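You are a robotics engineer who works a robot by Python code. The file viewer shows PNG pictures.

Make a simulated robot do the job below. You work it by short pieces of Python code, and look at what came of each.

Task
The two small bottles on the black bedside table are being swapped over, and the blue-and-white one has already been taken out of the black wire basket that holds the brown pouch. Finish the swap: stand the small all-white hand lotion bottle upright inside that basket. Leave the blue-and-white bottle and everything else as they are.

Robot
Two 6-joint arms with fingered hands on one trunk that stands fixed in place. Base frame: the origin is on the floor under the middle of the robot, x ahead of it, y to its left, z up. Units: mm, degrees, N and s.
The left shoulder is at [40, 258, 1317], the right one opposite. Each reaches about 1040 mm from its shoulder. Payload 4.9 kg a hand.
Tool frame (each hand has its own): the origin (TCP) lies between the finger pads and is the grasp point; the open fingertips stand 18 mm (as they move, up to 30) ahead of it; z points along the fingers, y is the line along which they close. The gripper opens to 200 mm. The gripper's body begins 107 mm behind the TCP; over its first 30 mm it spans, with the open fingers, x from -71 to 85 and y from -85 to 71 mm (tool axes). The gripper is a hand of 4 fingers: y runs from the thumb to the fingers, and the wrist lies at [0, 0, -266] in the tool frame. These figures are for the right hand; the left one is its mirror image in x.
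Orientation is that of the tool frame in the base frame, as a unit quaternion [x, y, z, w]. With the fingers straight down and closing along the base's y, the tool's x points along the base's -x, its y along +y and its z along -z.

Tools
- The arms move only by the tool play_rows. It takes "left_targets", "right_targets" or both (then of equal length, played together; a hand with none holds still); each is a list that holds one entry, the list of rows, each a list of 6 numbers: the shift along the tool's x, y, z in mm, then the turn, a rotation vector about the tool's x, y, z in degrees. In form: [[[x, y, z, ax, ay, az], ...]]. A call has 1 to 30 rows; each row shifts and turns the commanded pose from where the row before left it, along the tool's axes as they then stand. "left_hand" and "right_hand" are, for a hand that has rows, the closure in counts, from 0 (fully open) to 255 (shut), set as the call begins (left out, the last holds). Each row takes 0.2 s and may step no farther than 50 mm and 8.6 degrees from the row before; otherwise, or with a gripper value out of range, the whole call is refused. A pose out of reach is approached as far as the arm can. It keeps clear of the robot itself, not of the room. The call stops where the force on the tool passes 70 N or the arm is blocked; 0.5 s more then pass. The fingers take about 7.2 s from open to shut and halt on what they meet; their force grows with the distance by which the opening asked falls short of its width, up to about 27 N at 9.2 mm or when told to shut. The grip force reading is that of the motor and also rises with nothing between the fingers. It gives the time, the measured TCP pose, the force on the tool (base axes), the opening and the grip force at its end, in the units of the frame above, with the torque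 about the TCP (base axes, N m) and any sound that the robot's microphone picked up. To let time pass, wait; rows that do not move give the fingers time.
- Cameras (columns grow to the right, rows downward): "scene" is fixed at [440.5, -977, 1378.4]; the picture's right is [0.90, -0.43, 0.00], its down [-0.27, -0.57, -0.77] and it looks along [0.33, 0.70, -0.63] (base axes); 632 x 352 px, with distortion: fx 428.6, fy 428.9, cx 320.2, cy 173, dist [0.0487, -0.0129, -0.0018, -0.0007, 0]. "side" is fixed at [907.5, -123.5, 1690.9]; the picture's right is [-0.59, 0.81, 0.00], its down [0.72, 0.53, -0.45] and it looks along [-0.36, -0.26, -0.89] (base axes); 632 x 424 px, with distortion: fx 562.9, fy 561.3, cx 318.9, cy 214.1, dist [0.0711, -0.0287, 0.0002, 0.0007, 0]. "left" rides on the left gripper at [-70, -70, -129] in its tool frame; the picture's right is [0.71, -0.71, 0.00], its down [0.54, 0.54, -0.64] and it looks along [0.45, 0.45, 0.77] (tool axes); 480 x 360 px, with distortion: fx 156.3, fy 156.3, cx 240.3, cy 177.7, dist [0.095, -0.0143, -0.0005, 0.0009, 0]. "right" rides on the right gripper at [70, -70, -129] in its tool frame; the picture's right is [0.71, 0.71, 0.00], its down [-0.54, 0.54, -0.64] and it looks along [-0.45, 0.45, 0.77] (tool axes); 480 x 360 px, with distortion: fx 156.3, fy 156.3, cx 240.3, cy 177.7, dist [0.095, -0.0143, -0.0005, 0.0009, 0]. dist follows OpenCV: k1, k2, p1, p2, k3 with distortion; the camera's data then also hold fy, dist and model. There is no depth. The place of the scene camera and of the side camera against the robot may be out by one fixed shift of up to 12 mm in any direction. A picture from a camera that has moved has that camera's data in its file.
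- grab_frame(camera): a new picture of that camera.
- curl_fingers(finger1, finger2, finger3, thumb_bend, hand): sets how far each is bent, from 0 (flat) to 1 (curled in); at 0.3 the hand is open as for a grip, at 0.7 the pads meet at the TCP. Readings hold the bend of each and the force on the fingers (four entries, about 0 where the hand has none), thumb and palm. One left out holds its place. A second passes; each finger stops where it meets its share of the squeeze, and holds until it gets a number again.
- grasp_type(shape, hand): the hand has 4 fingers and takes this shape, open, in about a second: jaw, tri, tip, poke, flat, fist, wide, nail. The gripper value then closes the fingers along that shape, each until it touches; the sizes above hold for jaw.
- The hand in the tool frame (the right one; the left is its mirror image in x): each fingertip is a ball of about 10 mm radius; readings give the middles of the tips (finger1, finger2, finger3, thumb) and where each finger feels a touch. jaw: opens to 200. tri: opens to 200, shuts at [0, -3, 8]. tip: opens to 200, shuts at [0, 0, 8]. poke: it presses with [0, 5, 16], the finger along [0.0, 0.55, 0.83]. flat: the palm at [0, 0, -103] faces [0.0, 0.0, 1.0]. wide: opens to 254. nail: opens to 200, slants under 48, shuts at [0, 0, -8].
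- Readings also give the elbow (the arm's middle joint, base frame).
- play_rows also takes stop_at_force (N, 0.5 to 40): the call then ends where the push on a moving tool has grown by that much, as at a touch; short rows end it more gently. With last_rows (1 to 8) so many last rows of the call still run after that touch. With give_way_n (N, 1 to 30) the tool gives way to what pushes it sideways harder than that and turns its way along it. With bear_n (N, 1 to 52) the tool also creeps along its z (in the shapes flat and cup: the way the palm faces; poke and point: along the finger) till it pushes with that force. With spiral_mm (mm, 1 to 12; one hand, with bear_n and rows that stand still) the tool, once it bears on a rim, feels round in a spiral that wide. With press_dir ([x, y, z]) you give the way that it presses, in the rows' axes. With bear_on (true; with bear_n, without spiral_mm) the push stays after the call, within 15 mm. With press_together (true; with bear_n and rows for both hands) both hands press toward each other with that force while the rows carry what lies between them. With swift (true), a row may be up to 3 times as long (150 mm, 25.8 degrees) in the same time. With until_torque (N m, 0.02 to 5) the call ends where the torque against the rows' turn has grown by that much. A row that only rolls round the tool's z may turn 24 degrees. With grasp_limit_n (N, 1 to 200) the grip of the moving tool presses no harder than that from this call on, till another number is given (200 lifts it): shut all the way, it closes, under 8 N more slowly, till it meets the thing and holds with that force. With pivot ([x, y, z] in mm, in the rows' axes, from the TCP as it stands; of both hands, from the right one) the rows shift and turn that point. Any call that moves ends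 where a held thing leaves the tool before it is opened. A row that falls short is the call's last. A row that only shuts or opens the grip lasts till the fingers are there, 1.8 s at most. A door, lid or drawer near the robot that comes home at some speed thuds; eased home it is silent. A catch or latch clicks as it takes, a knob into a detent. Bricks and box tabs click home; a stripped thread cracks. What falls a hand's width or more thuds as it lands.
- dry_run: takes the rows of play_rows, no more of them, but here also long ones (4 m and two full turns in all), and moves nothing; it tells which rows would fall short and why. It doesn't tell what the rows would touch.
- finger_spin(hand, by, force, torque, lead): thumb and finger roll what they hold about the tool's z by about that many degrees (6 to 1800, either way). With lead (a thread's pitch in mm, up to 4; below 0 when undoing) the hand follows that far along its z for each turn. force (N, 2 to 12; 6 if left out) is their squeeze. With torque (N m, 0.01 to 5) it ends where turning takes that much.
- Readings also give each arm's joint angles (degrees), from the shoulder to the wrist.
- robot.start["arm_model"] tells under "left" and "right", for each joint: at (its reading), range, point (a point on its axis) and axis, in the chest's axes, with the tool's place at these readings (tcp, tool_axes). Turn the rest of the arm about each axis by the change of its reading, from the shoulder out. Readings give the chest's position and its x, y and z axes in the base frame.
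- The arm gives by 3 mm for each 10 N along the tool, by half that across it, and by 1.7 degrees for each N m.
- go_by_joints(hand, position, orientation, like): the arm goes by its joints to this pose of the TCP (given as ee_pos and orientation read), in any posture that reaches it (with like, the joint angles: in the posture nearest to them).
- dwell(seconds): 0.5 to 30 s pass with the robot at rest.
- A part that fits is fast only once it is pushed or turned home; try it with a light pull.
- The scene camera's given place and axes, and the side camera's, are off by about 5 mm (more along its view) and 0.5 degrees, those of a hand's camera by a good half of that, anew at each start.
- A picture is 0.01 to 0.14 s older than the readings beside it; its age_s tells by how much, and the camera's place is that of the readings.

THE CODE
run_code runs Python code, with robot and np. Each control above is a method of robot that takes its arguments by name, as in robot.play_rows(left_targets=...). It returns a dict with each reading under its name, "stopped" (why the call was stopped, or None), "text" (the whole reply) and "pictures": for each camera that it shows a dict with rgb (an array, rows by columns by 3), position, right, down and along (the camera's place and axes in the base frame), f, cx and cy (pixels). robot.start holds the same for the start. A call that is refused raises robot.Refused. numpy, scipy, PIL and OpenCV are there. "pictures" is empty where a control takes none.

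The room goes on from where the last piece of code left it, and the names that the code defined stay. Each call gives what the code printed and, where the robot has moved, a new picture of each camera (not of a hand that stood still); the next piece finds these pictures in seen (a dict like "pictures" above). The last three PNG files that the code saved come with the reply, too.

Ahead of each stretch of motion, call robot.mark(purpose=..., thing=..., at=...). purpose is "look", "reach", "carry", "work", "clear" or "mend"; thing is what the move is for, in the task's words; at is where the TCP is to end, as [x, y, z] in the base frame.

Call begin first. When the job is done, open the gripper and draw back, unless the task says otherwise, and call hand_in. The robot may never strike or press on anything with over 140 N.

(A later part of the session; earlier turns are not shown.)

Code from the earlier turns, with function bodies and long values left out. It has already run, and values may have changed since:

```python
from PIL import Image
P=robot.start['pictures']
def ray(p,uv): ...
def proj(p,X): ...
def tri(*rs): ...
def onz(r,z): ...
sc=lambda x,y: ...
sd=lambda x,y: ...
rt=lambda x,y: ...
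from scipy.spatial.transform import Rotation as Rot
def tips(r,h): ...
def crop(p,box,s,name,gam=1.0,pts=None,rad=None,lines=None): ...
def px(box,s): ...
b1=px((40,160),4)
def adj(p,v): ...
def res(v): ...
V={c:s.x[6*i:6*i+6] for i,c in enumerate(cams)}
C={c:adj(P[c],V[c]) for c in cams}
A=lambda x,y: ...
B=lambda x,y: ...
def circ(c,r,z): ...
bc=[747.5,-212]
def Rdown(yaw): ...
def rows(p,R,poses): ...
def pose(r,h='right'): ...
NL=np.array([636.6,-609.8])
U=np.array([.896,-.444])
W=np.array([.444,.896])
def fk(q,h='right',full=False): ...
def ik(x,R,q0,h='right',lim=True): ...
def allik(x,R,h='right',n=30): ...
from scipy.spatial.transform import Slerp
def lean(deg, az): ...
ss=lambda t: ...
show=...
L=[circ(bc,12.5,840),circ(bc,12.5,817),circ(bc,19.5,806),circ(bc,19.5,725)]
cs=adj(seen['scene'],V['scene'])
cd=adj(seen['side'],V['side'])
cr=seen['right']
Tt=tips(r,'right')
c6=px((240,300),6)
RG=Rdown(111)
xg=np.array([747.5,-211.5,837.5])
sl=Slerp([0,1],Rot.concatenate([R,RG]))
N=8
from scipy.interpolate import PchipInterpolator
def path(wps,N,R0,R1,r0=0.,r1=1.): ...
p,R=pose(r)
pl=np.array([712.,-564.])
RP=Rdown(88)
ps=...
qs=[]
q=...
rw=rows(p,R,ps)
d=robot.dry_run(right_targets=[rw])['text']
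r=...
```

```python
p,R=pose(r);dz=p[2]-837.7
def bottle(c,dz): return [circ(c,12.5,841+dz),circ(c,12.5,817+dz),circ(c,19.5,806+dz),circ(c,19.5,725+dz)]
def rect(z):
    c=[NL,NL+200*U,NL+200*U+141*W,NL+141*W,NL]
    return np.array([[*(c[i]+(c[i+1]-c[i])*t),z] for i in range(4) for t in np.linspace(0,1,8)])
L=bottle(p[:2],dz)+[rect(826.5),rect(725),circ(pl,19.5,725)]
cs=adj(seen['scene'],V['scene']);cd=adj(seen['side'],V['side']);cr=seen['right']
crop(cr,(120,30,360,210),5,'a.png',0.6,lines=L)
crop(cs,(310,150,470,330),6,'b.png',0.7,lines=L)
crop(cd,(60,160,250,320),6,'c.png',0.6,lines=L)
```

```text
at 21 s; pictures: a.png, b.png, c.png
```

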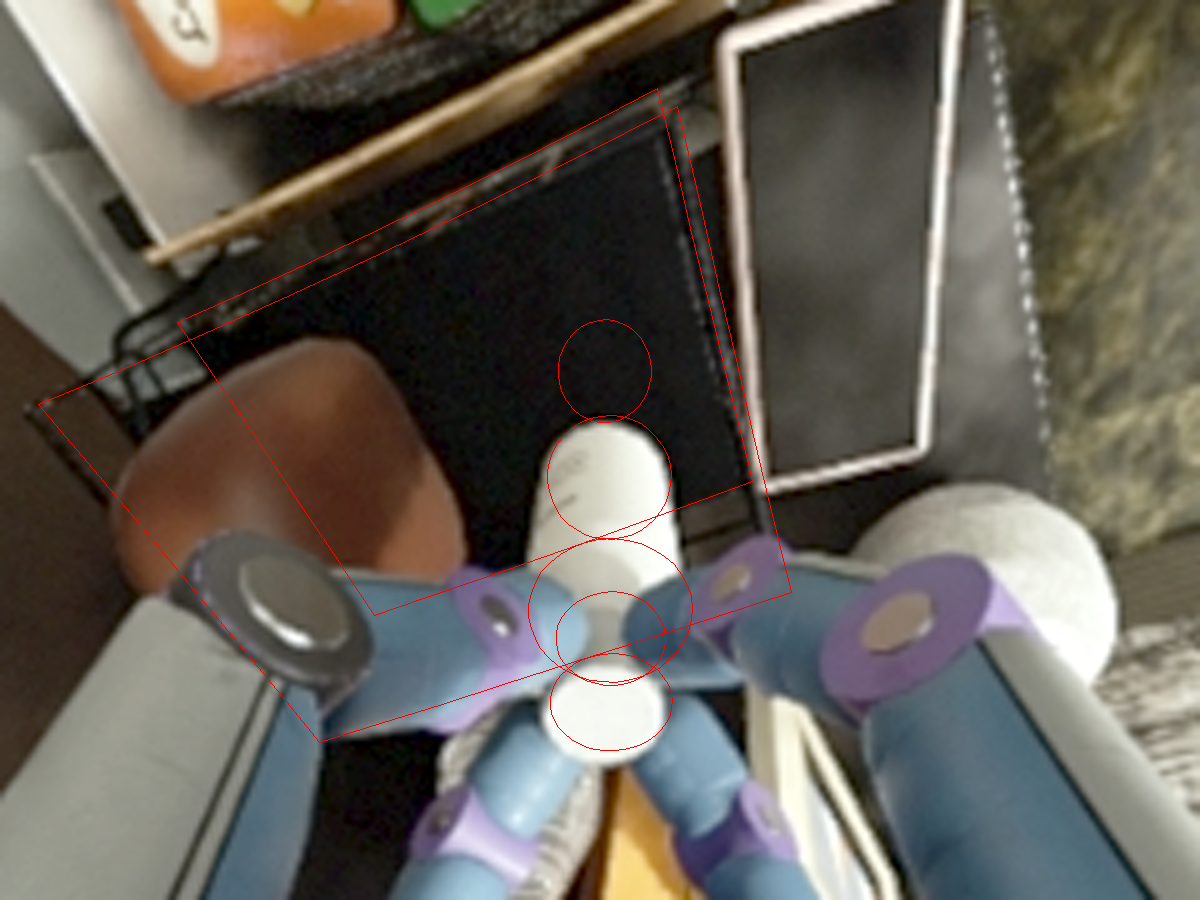

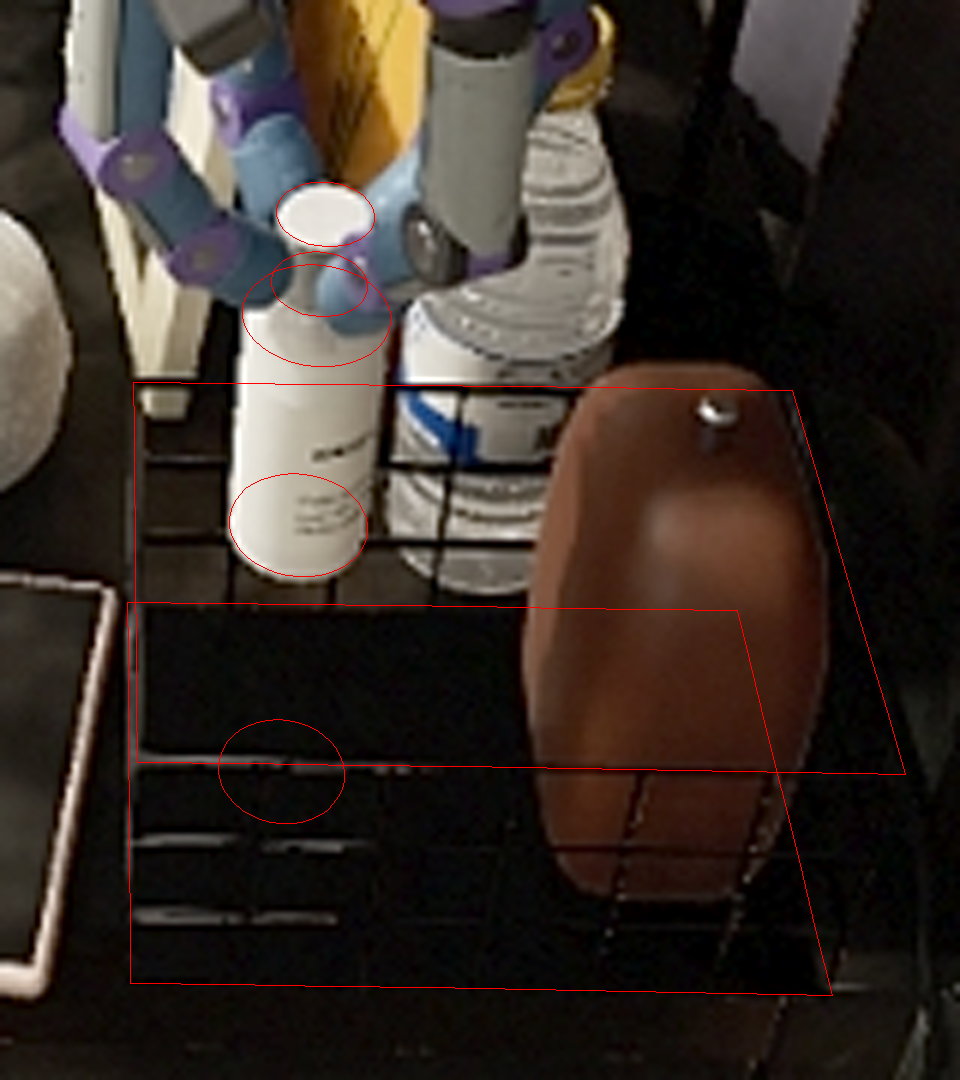

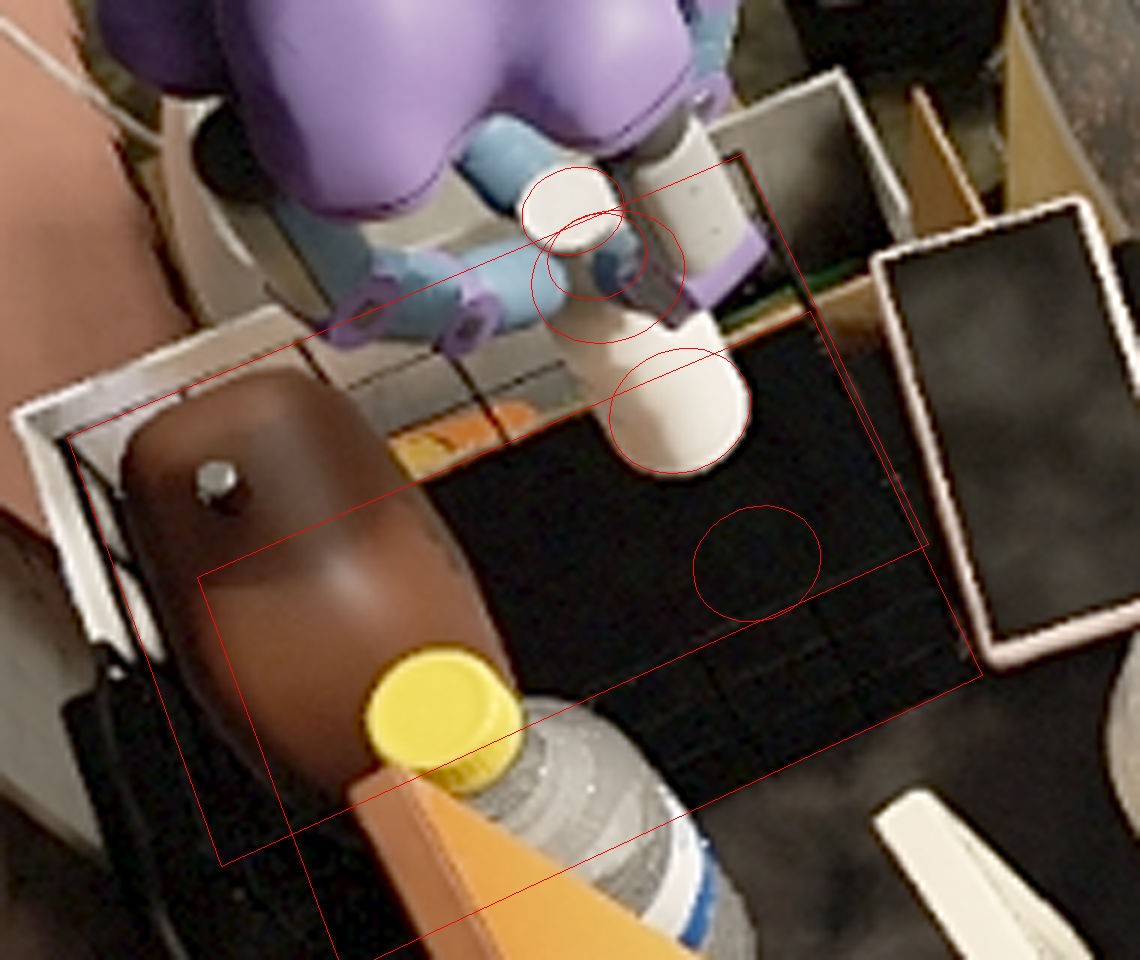

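```python
pl=np.array([714.,-564.]);p,R=pose(r)
ps=path([p,[713.5,-563.7,900],[*pl,851]],11,R,RP)
r=robot.play_rows(right_targets=[rows(p,R,ps)]);show(r)
if r['stopped'] is None:
    r=robot.play_rows(right_targets=[[[0,0,1.3,0,0,0]]*14],stop_at_force=2.5);show(r)
```

```text
None time: 23.3
right_ee_pos: [712.3, -565.1, 853.4]
right_orientation: [0.018, 1.0, -0.003, -0.003]
right_ft_force: [0.1, 0.6, -1.6]
right_wrist_torque: [0.02, -0.03, -0.01]
right_finger_gap: 22.1
right_grasp_force: 14.2
right_shape: jaw
right_bend: [0.67, 0.67, 0.66, 0.65]
right_finger forces: [12.3, 11.9, 14.2, 0.0, 13.6, 0.0]
right_fingertips: [[17.9, 0.3, 8.5], [0.2, 18.0, 7.3], [-20.0, -0.3, 8.8], [-0.4, -20.0, 7.0]]
right_touch: [[11.3, 0.1, 7.4], [-0.9, 11.3, 8.6], [-13.0, -0.9, 7.9], [-1.1, -13.8, 7.8]]
right_joint angles: [58.4, 24.3, 0.0, 27.0, 45.9, -106.4, -75.6]
right_elbow: [349.5, -411.4, 1163.9]
right joints allow a turn about the tool's z of: [240.0, -90.0] [0.2, -0.3, 0.4]
stopped in row 12 (right hand): the force on the tool changed by as much as was asked; the commanded pose now lies on the row's line, as far along as the tool got time: 26.3
right_ee_pos: [713.0, -565.6, 840.0]
right_orientation: [0.018, 1.0, -0.003, -0.002]
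right_ft_force: [-0.2, 0.4, 1.2]
right_wrist_torque: [0.03, 0.03, -0.02]
right_finger_gap: 22.1
right_grasp_force: 13.7
right_shape: jaw
right_bend: [0.67, 0.67, 0.66, 0.65]
right_finger forces: [12.2, 11.6, 14.2, 0.0, 14.2, 0.0]
right_fingertips: [[17.9, 0.3, 8.5], [0.0, 17.7, 8.3], [-20.0, -0.3, 8.8], [-0.4, -20.0, 7.0]]
right_touch: [[10.9, 0.0, 7.8], [-0.9, 11.0, 7.2], [-12.8, -1.3, 8.3], [-0.4, -12.8, 6.9]]
right_joint angles: [60.0, 23.9, 0.0, 22.3, 43.1, -102.1, -78.3]
right_elbow: [351.0, -412.2, 1179.3]
right joints allow a turn about the tool's z of: [250.0, -90.0]
stopped in row 12 (right hand): the force on the tool changed by as much as was asked; the commanded pose now lies on the row's line, as far along as the tool got [0.0, 0.6, 0.6]
at 26 s; pictures: scene, right, side
```

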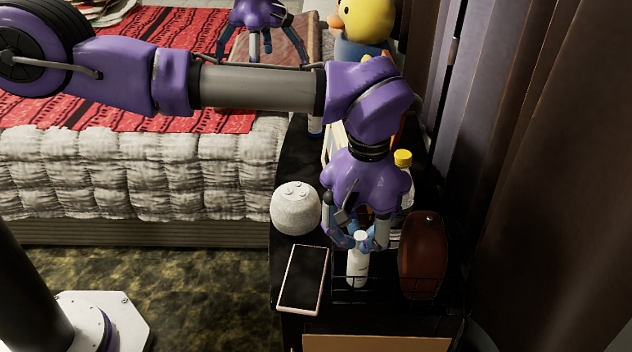

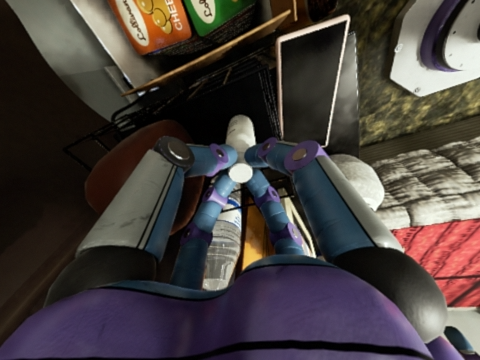

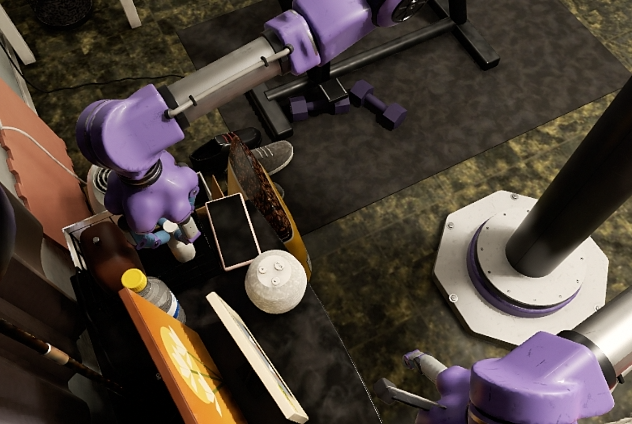

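```python
p,R=pose(r);xe=[630,-535,985];RE=lean(12,-20)*RP
w=np.array([p,p+[0,0,30],p+[0,0,55],[695,-559,940],xe],float)
dd=np.r_[0,np.cumsum(np.linalg.norm(np.diff(w,axis=0),axis=1))];f=PchipInterpolator(dd/dd[-1],w);sl=Slerp([0,1],Rot.concatenate([R,RE]))
N=14;prof=lambda t:.6*ss(t)+.4*(1-(1-t)**2)
ps=[(f(prof(i/N)),sl(ss(np.clip((prof(i/N)-.3)/.7,0,1)))) for i in range(1,N+1)]
rw=rows(p,R,ps);d=robot.dry_run(right_targets=[rw])['text'];print(d)
if d.startswith('every row'):
    robot.mark(purpose="clear",thing="small all-white hand lotion bottle",at=xe)
    r=robot.play_rows(right_targets=[[[0]*6]*3],right_hand=207);show(r)
    if r['right_finger_gap']>32 and max(r['right_finger forces'])<1:
        r=robot.play_rows(right_targets=[rw],right_hand=110);show(r)
```

```text
every row is in reach
right fingertips at the last pose, as now bent (base frame): [[613.0, -535.0, 973.0], [631.0, -517.0, 976.0], [650.0, -536.0, 981.0], [630.0, -555.0, 979.0]]
None time: 27.7
right_ee_pos: [712.8, -565.5, 840.1]
right_orientation: [0.018, 1.0, -0.003, -0.002]
right_ft_force: [0.1, -1.3, -0.2]
right_mean force: [-0.06, 0.01, 0.19]
right_wrist_torque: [0.0, 0.01, 0.02]
right_finger_gap: 38.9
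right_grasp_force: 0.0
right_shape: jaw
right_bend: [0.63, 0.63, 0.63, 0.62]
right_finger forces: [0.0, 0.0, 0.0, 0.0, 0.1, 0.0]
right_fingertips: [[27.6, 0.2, 7.7], [-0.1, 27.8, 8.0], [-29.1, 0.4, 8.2], [0.9, -28.9, 7.7]]
right_joint angles: [59.9, 23.9, 0.0, 22.6, 43.3, -102.3, -78.1]
right_elbow: [354.2, -409.5, 1171.9]
right joints allow a turn about the tool's z of: [250.0, -90.0] [-0.2, 0.4, 1.0]
None time: 31.0
right_ee_pos: [628.7, -534.9, 984.0]
right_orientation: [0.018, 0.994, -0.032, 0.1]
right_ft_force: [-1.0, 0.6, -0.6]
right_wrist_torque: [-0.03, -0.04, 0.0]
right_finger_gap: 112.1
right_grasp_force: 0.0
right_shape: jaw
right_bend: [0.47, 0.47, 0.47, 0.48]
right_finger forces: [0.0, 0.1, 0.1, 0.0, 0.1, 0.0]
right_fingertips: [[65.8, -0.5, 9.3], [-0.2, 66.0, 9.4], [-66.1, 0.5, 7.7], [0.2, -66.1, 7.2]]
right_joint angles: [29.7, 38.2, 0.0, 88.2, 84.7, -135.9, -39.6]
right_elbow: [214.6, -488.1, 1077.5]
right joints allow a turn about the tool's z of: [210.0, -130.0] [0.6, 0.1, -0.6]
at 31 s; pictures: scene, right, side
```

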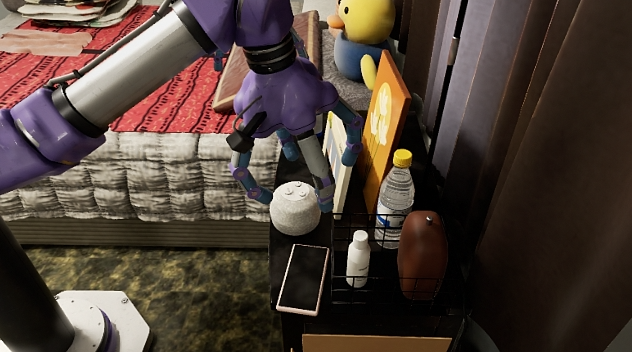

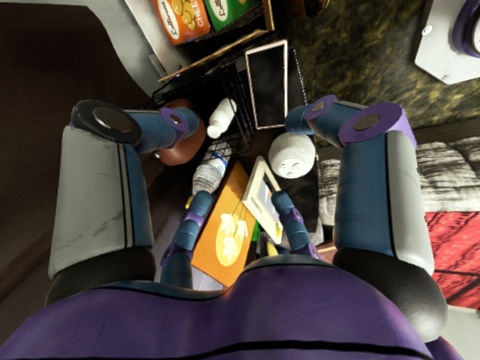

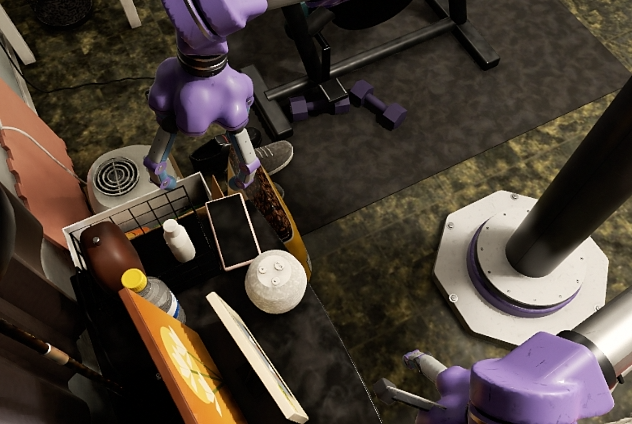

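```python
L=bottle([712.8,-565.5],2.3)+[rect(826.5)]
cs=adj(seen['scene'],V['scene']);cd=adj(seen['side'],V['side'])
crop(cs,(310,150,470,330),5,'a.png',0.7,lines=L)
crop(cd,(60,160,250,320),5,'b.png',0.7,lines=L)
l=robot.grab_frame(camera='left')['pictures']['left']
Image.fromarray(np.hstack([P['left']['rgb'].astype(np.uint8),l['rgb']])).save('c.png')
```

```text
at 31 s; pictures: a.png, b.png, c.png
```

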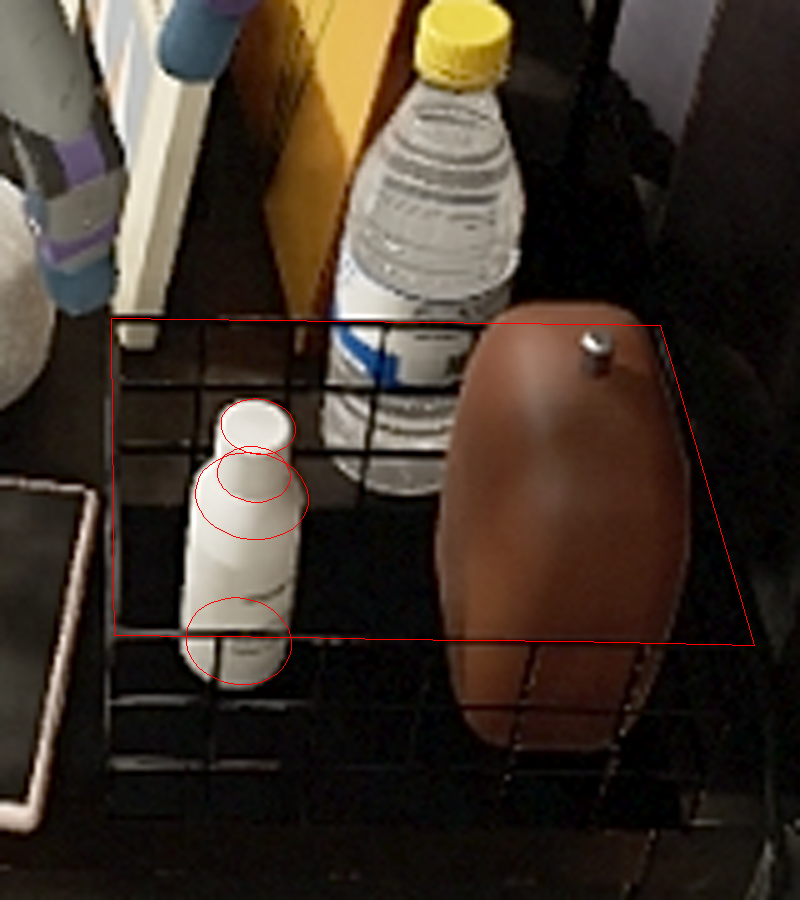

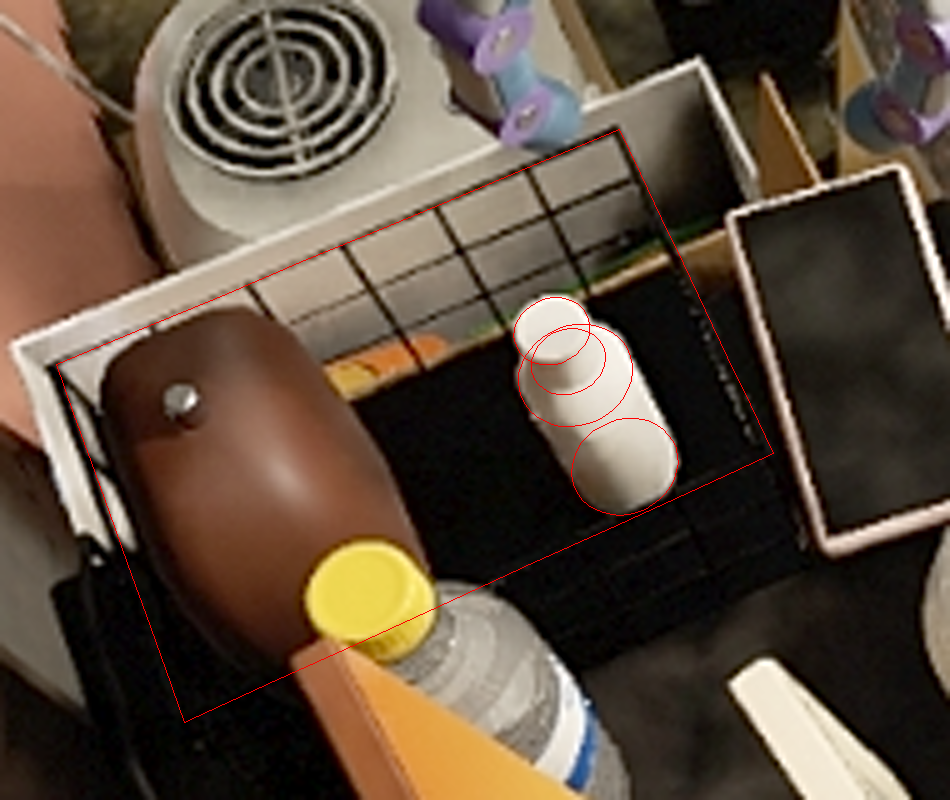

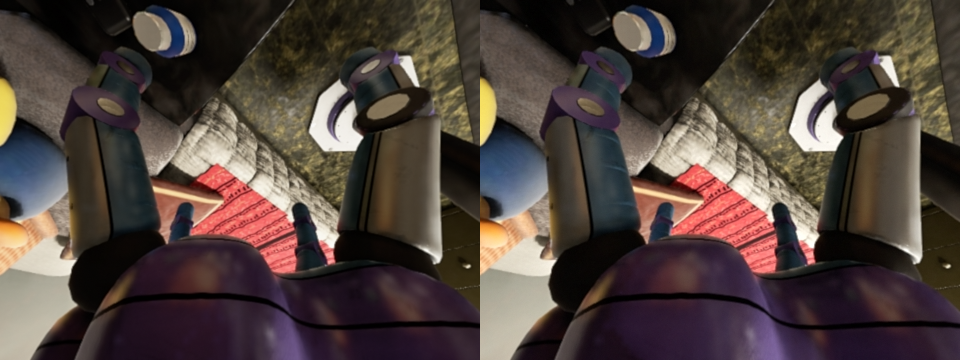

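Request:
hand_in()

```text
Handed in.
```

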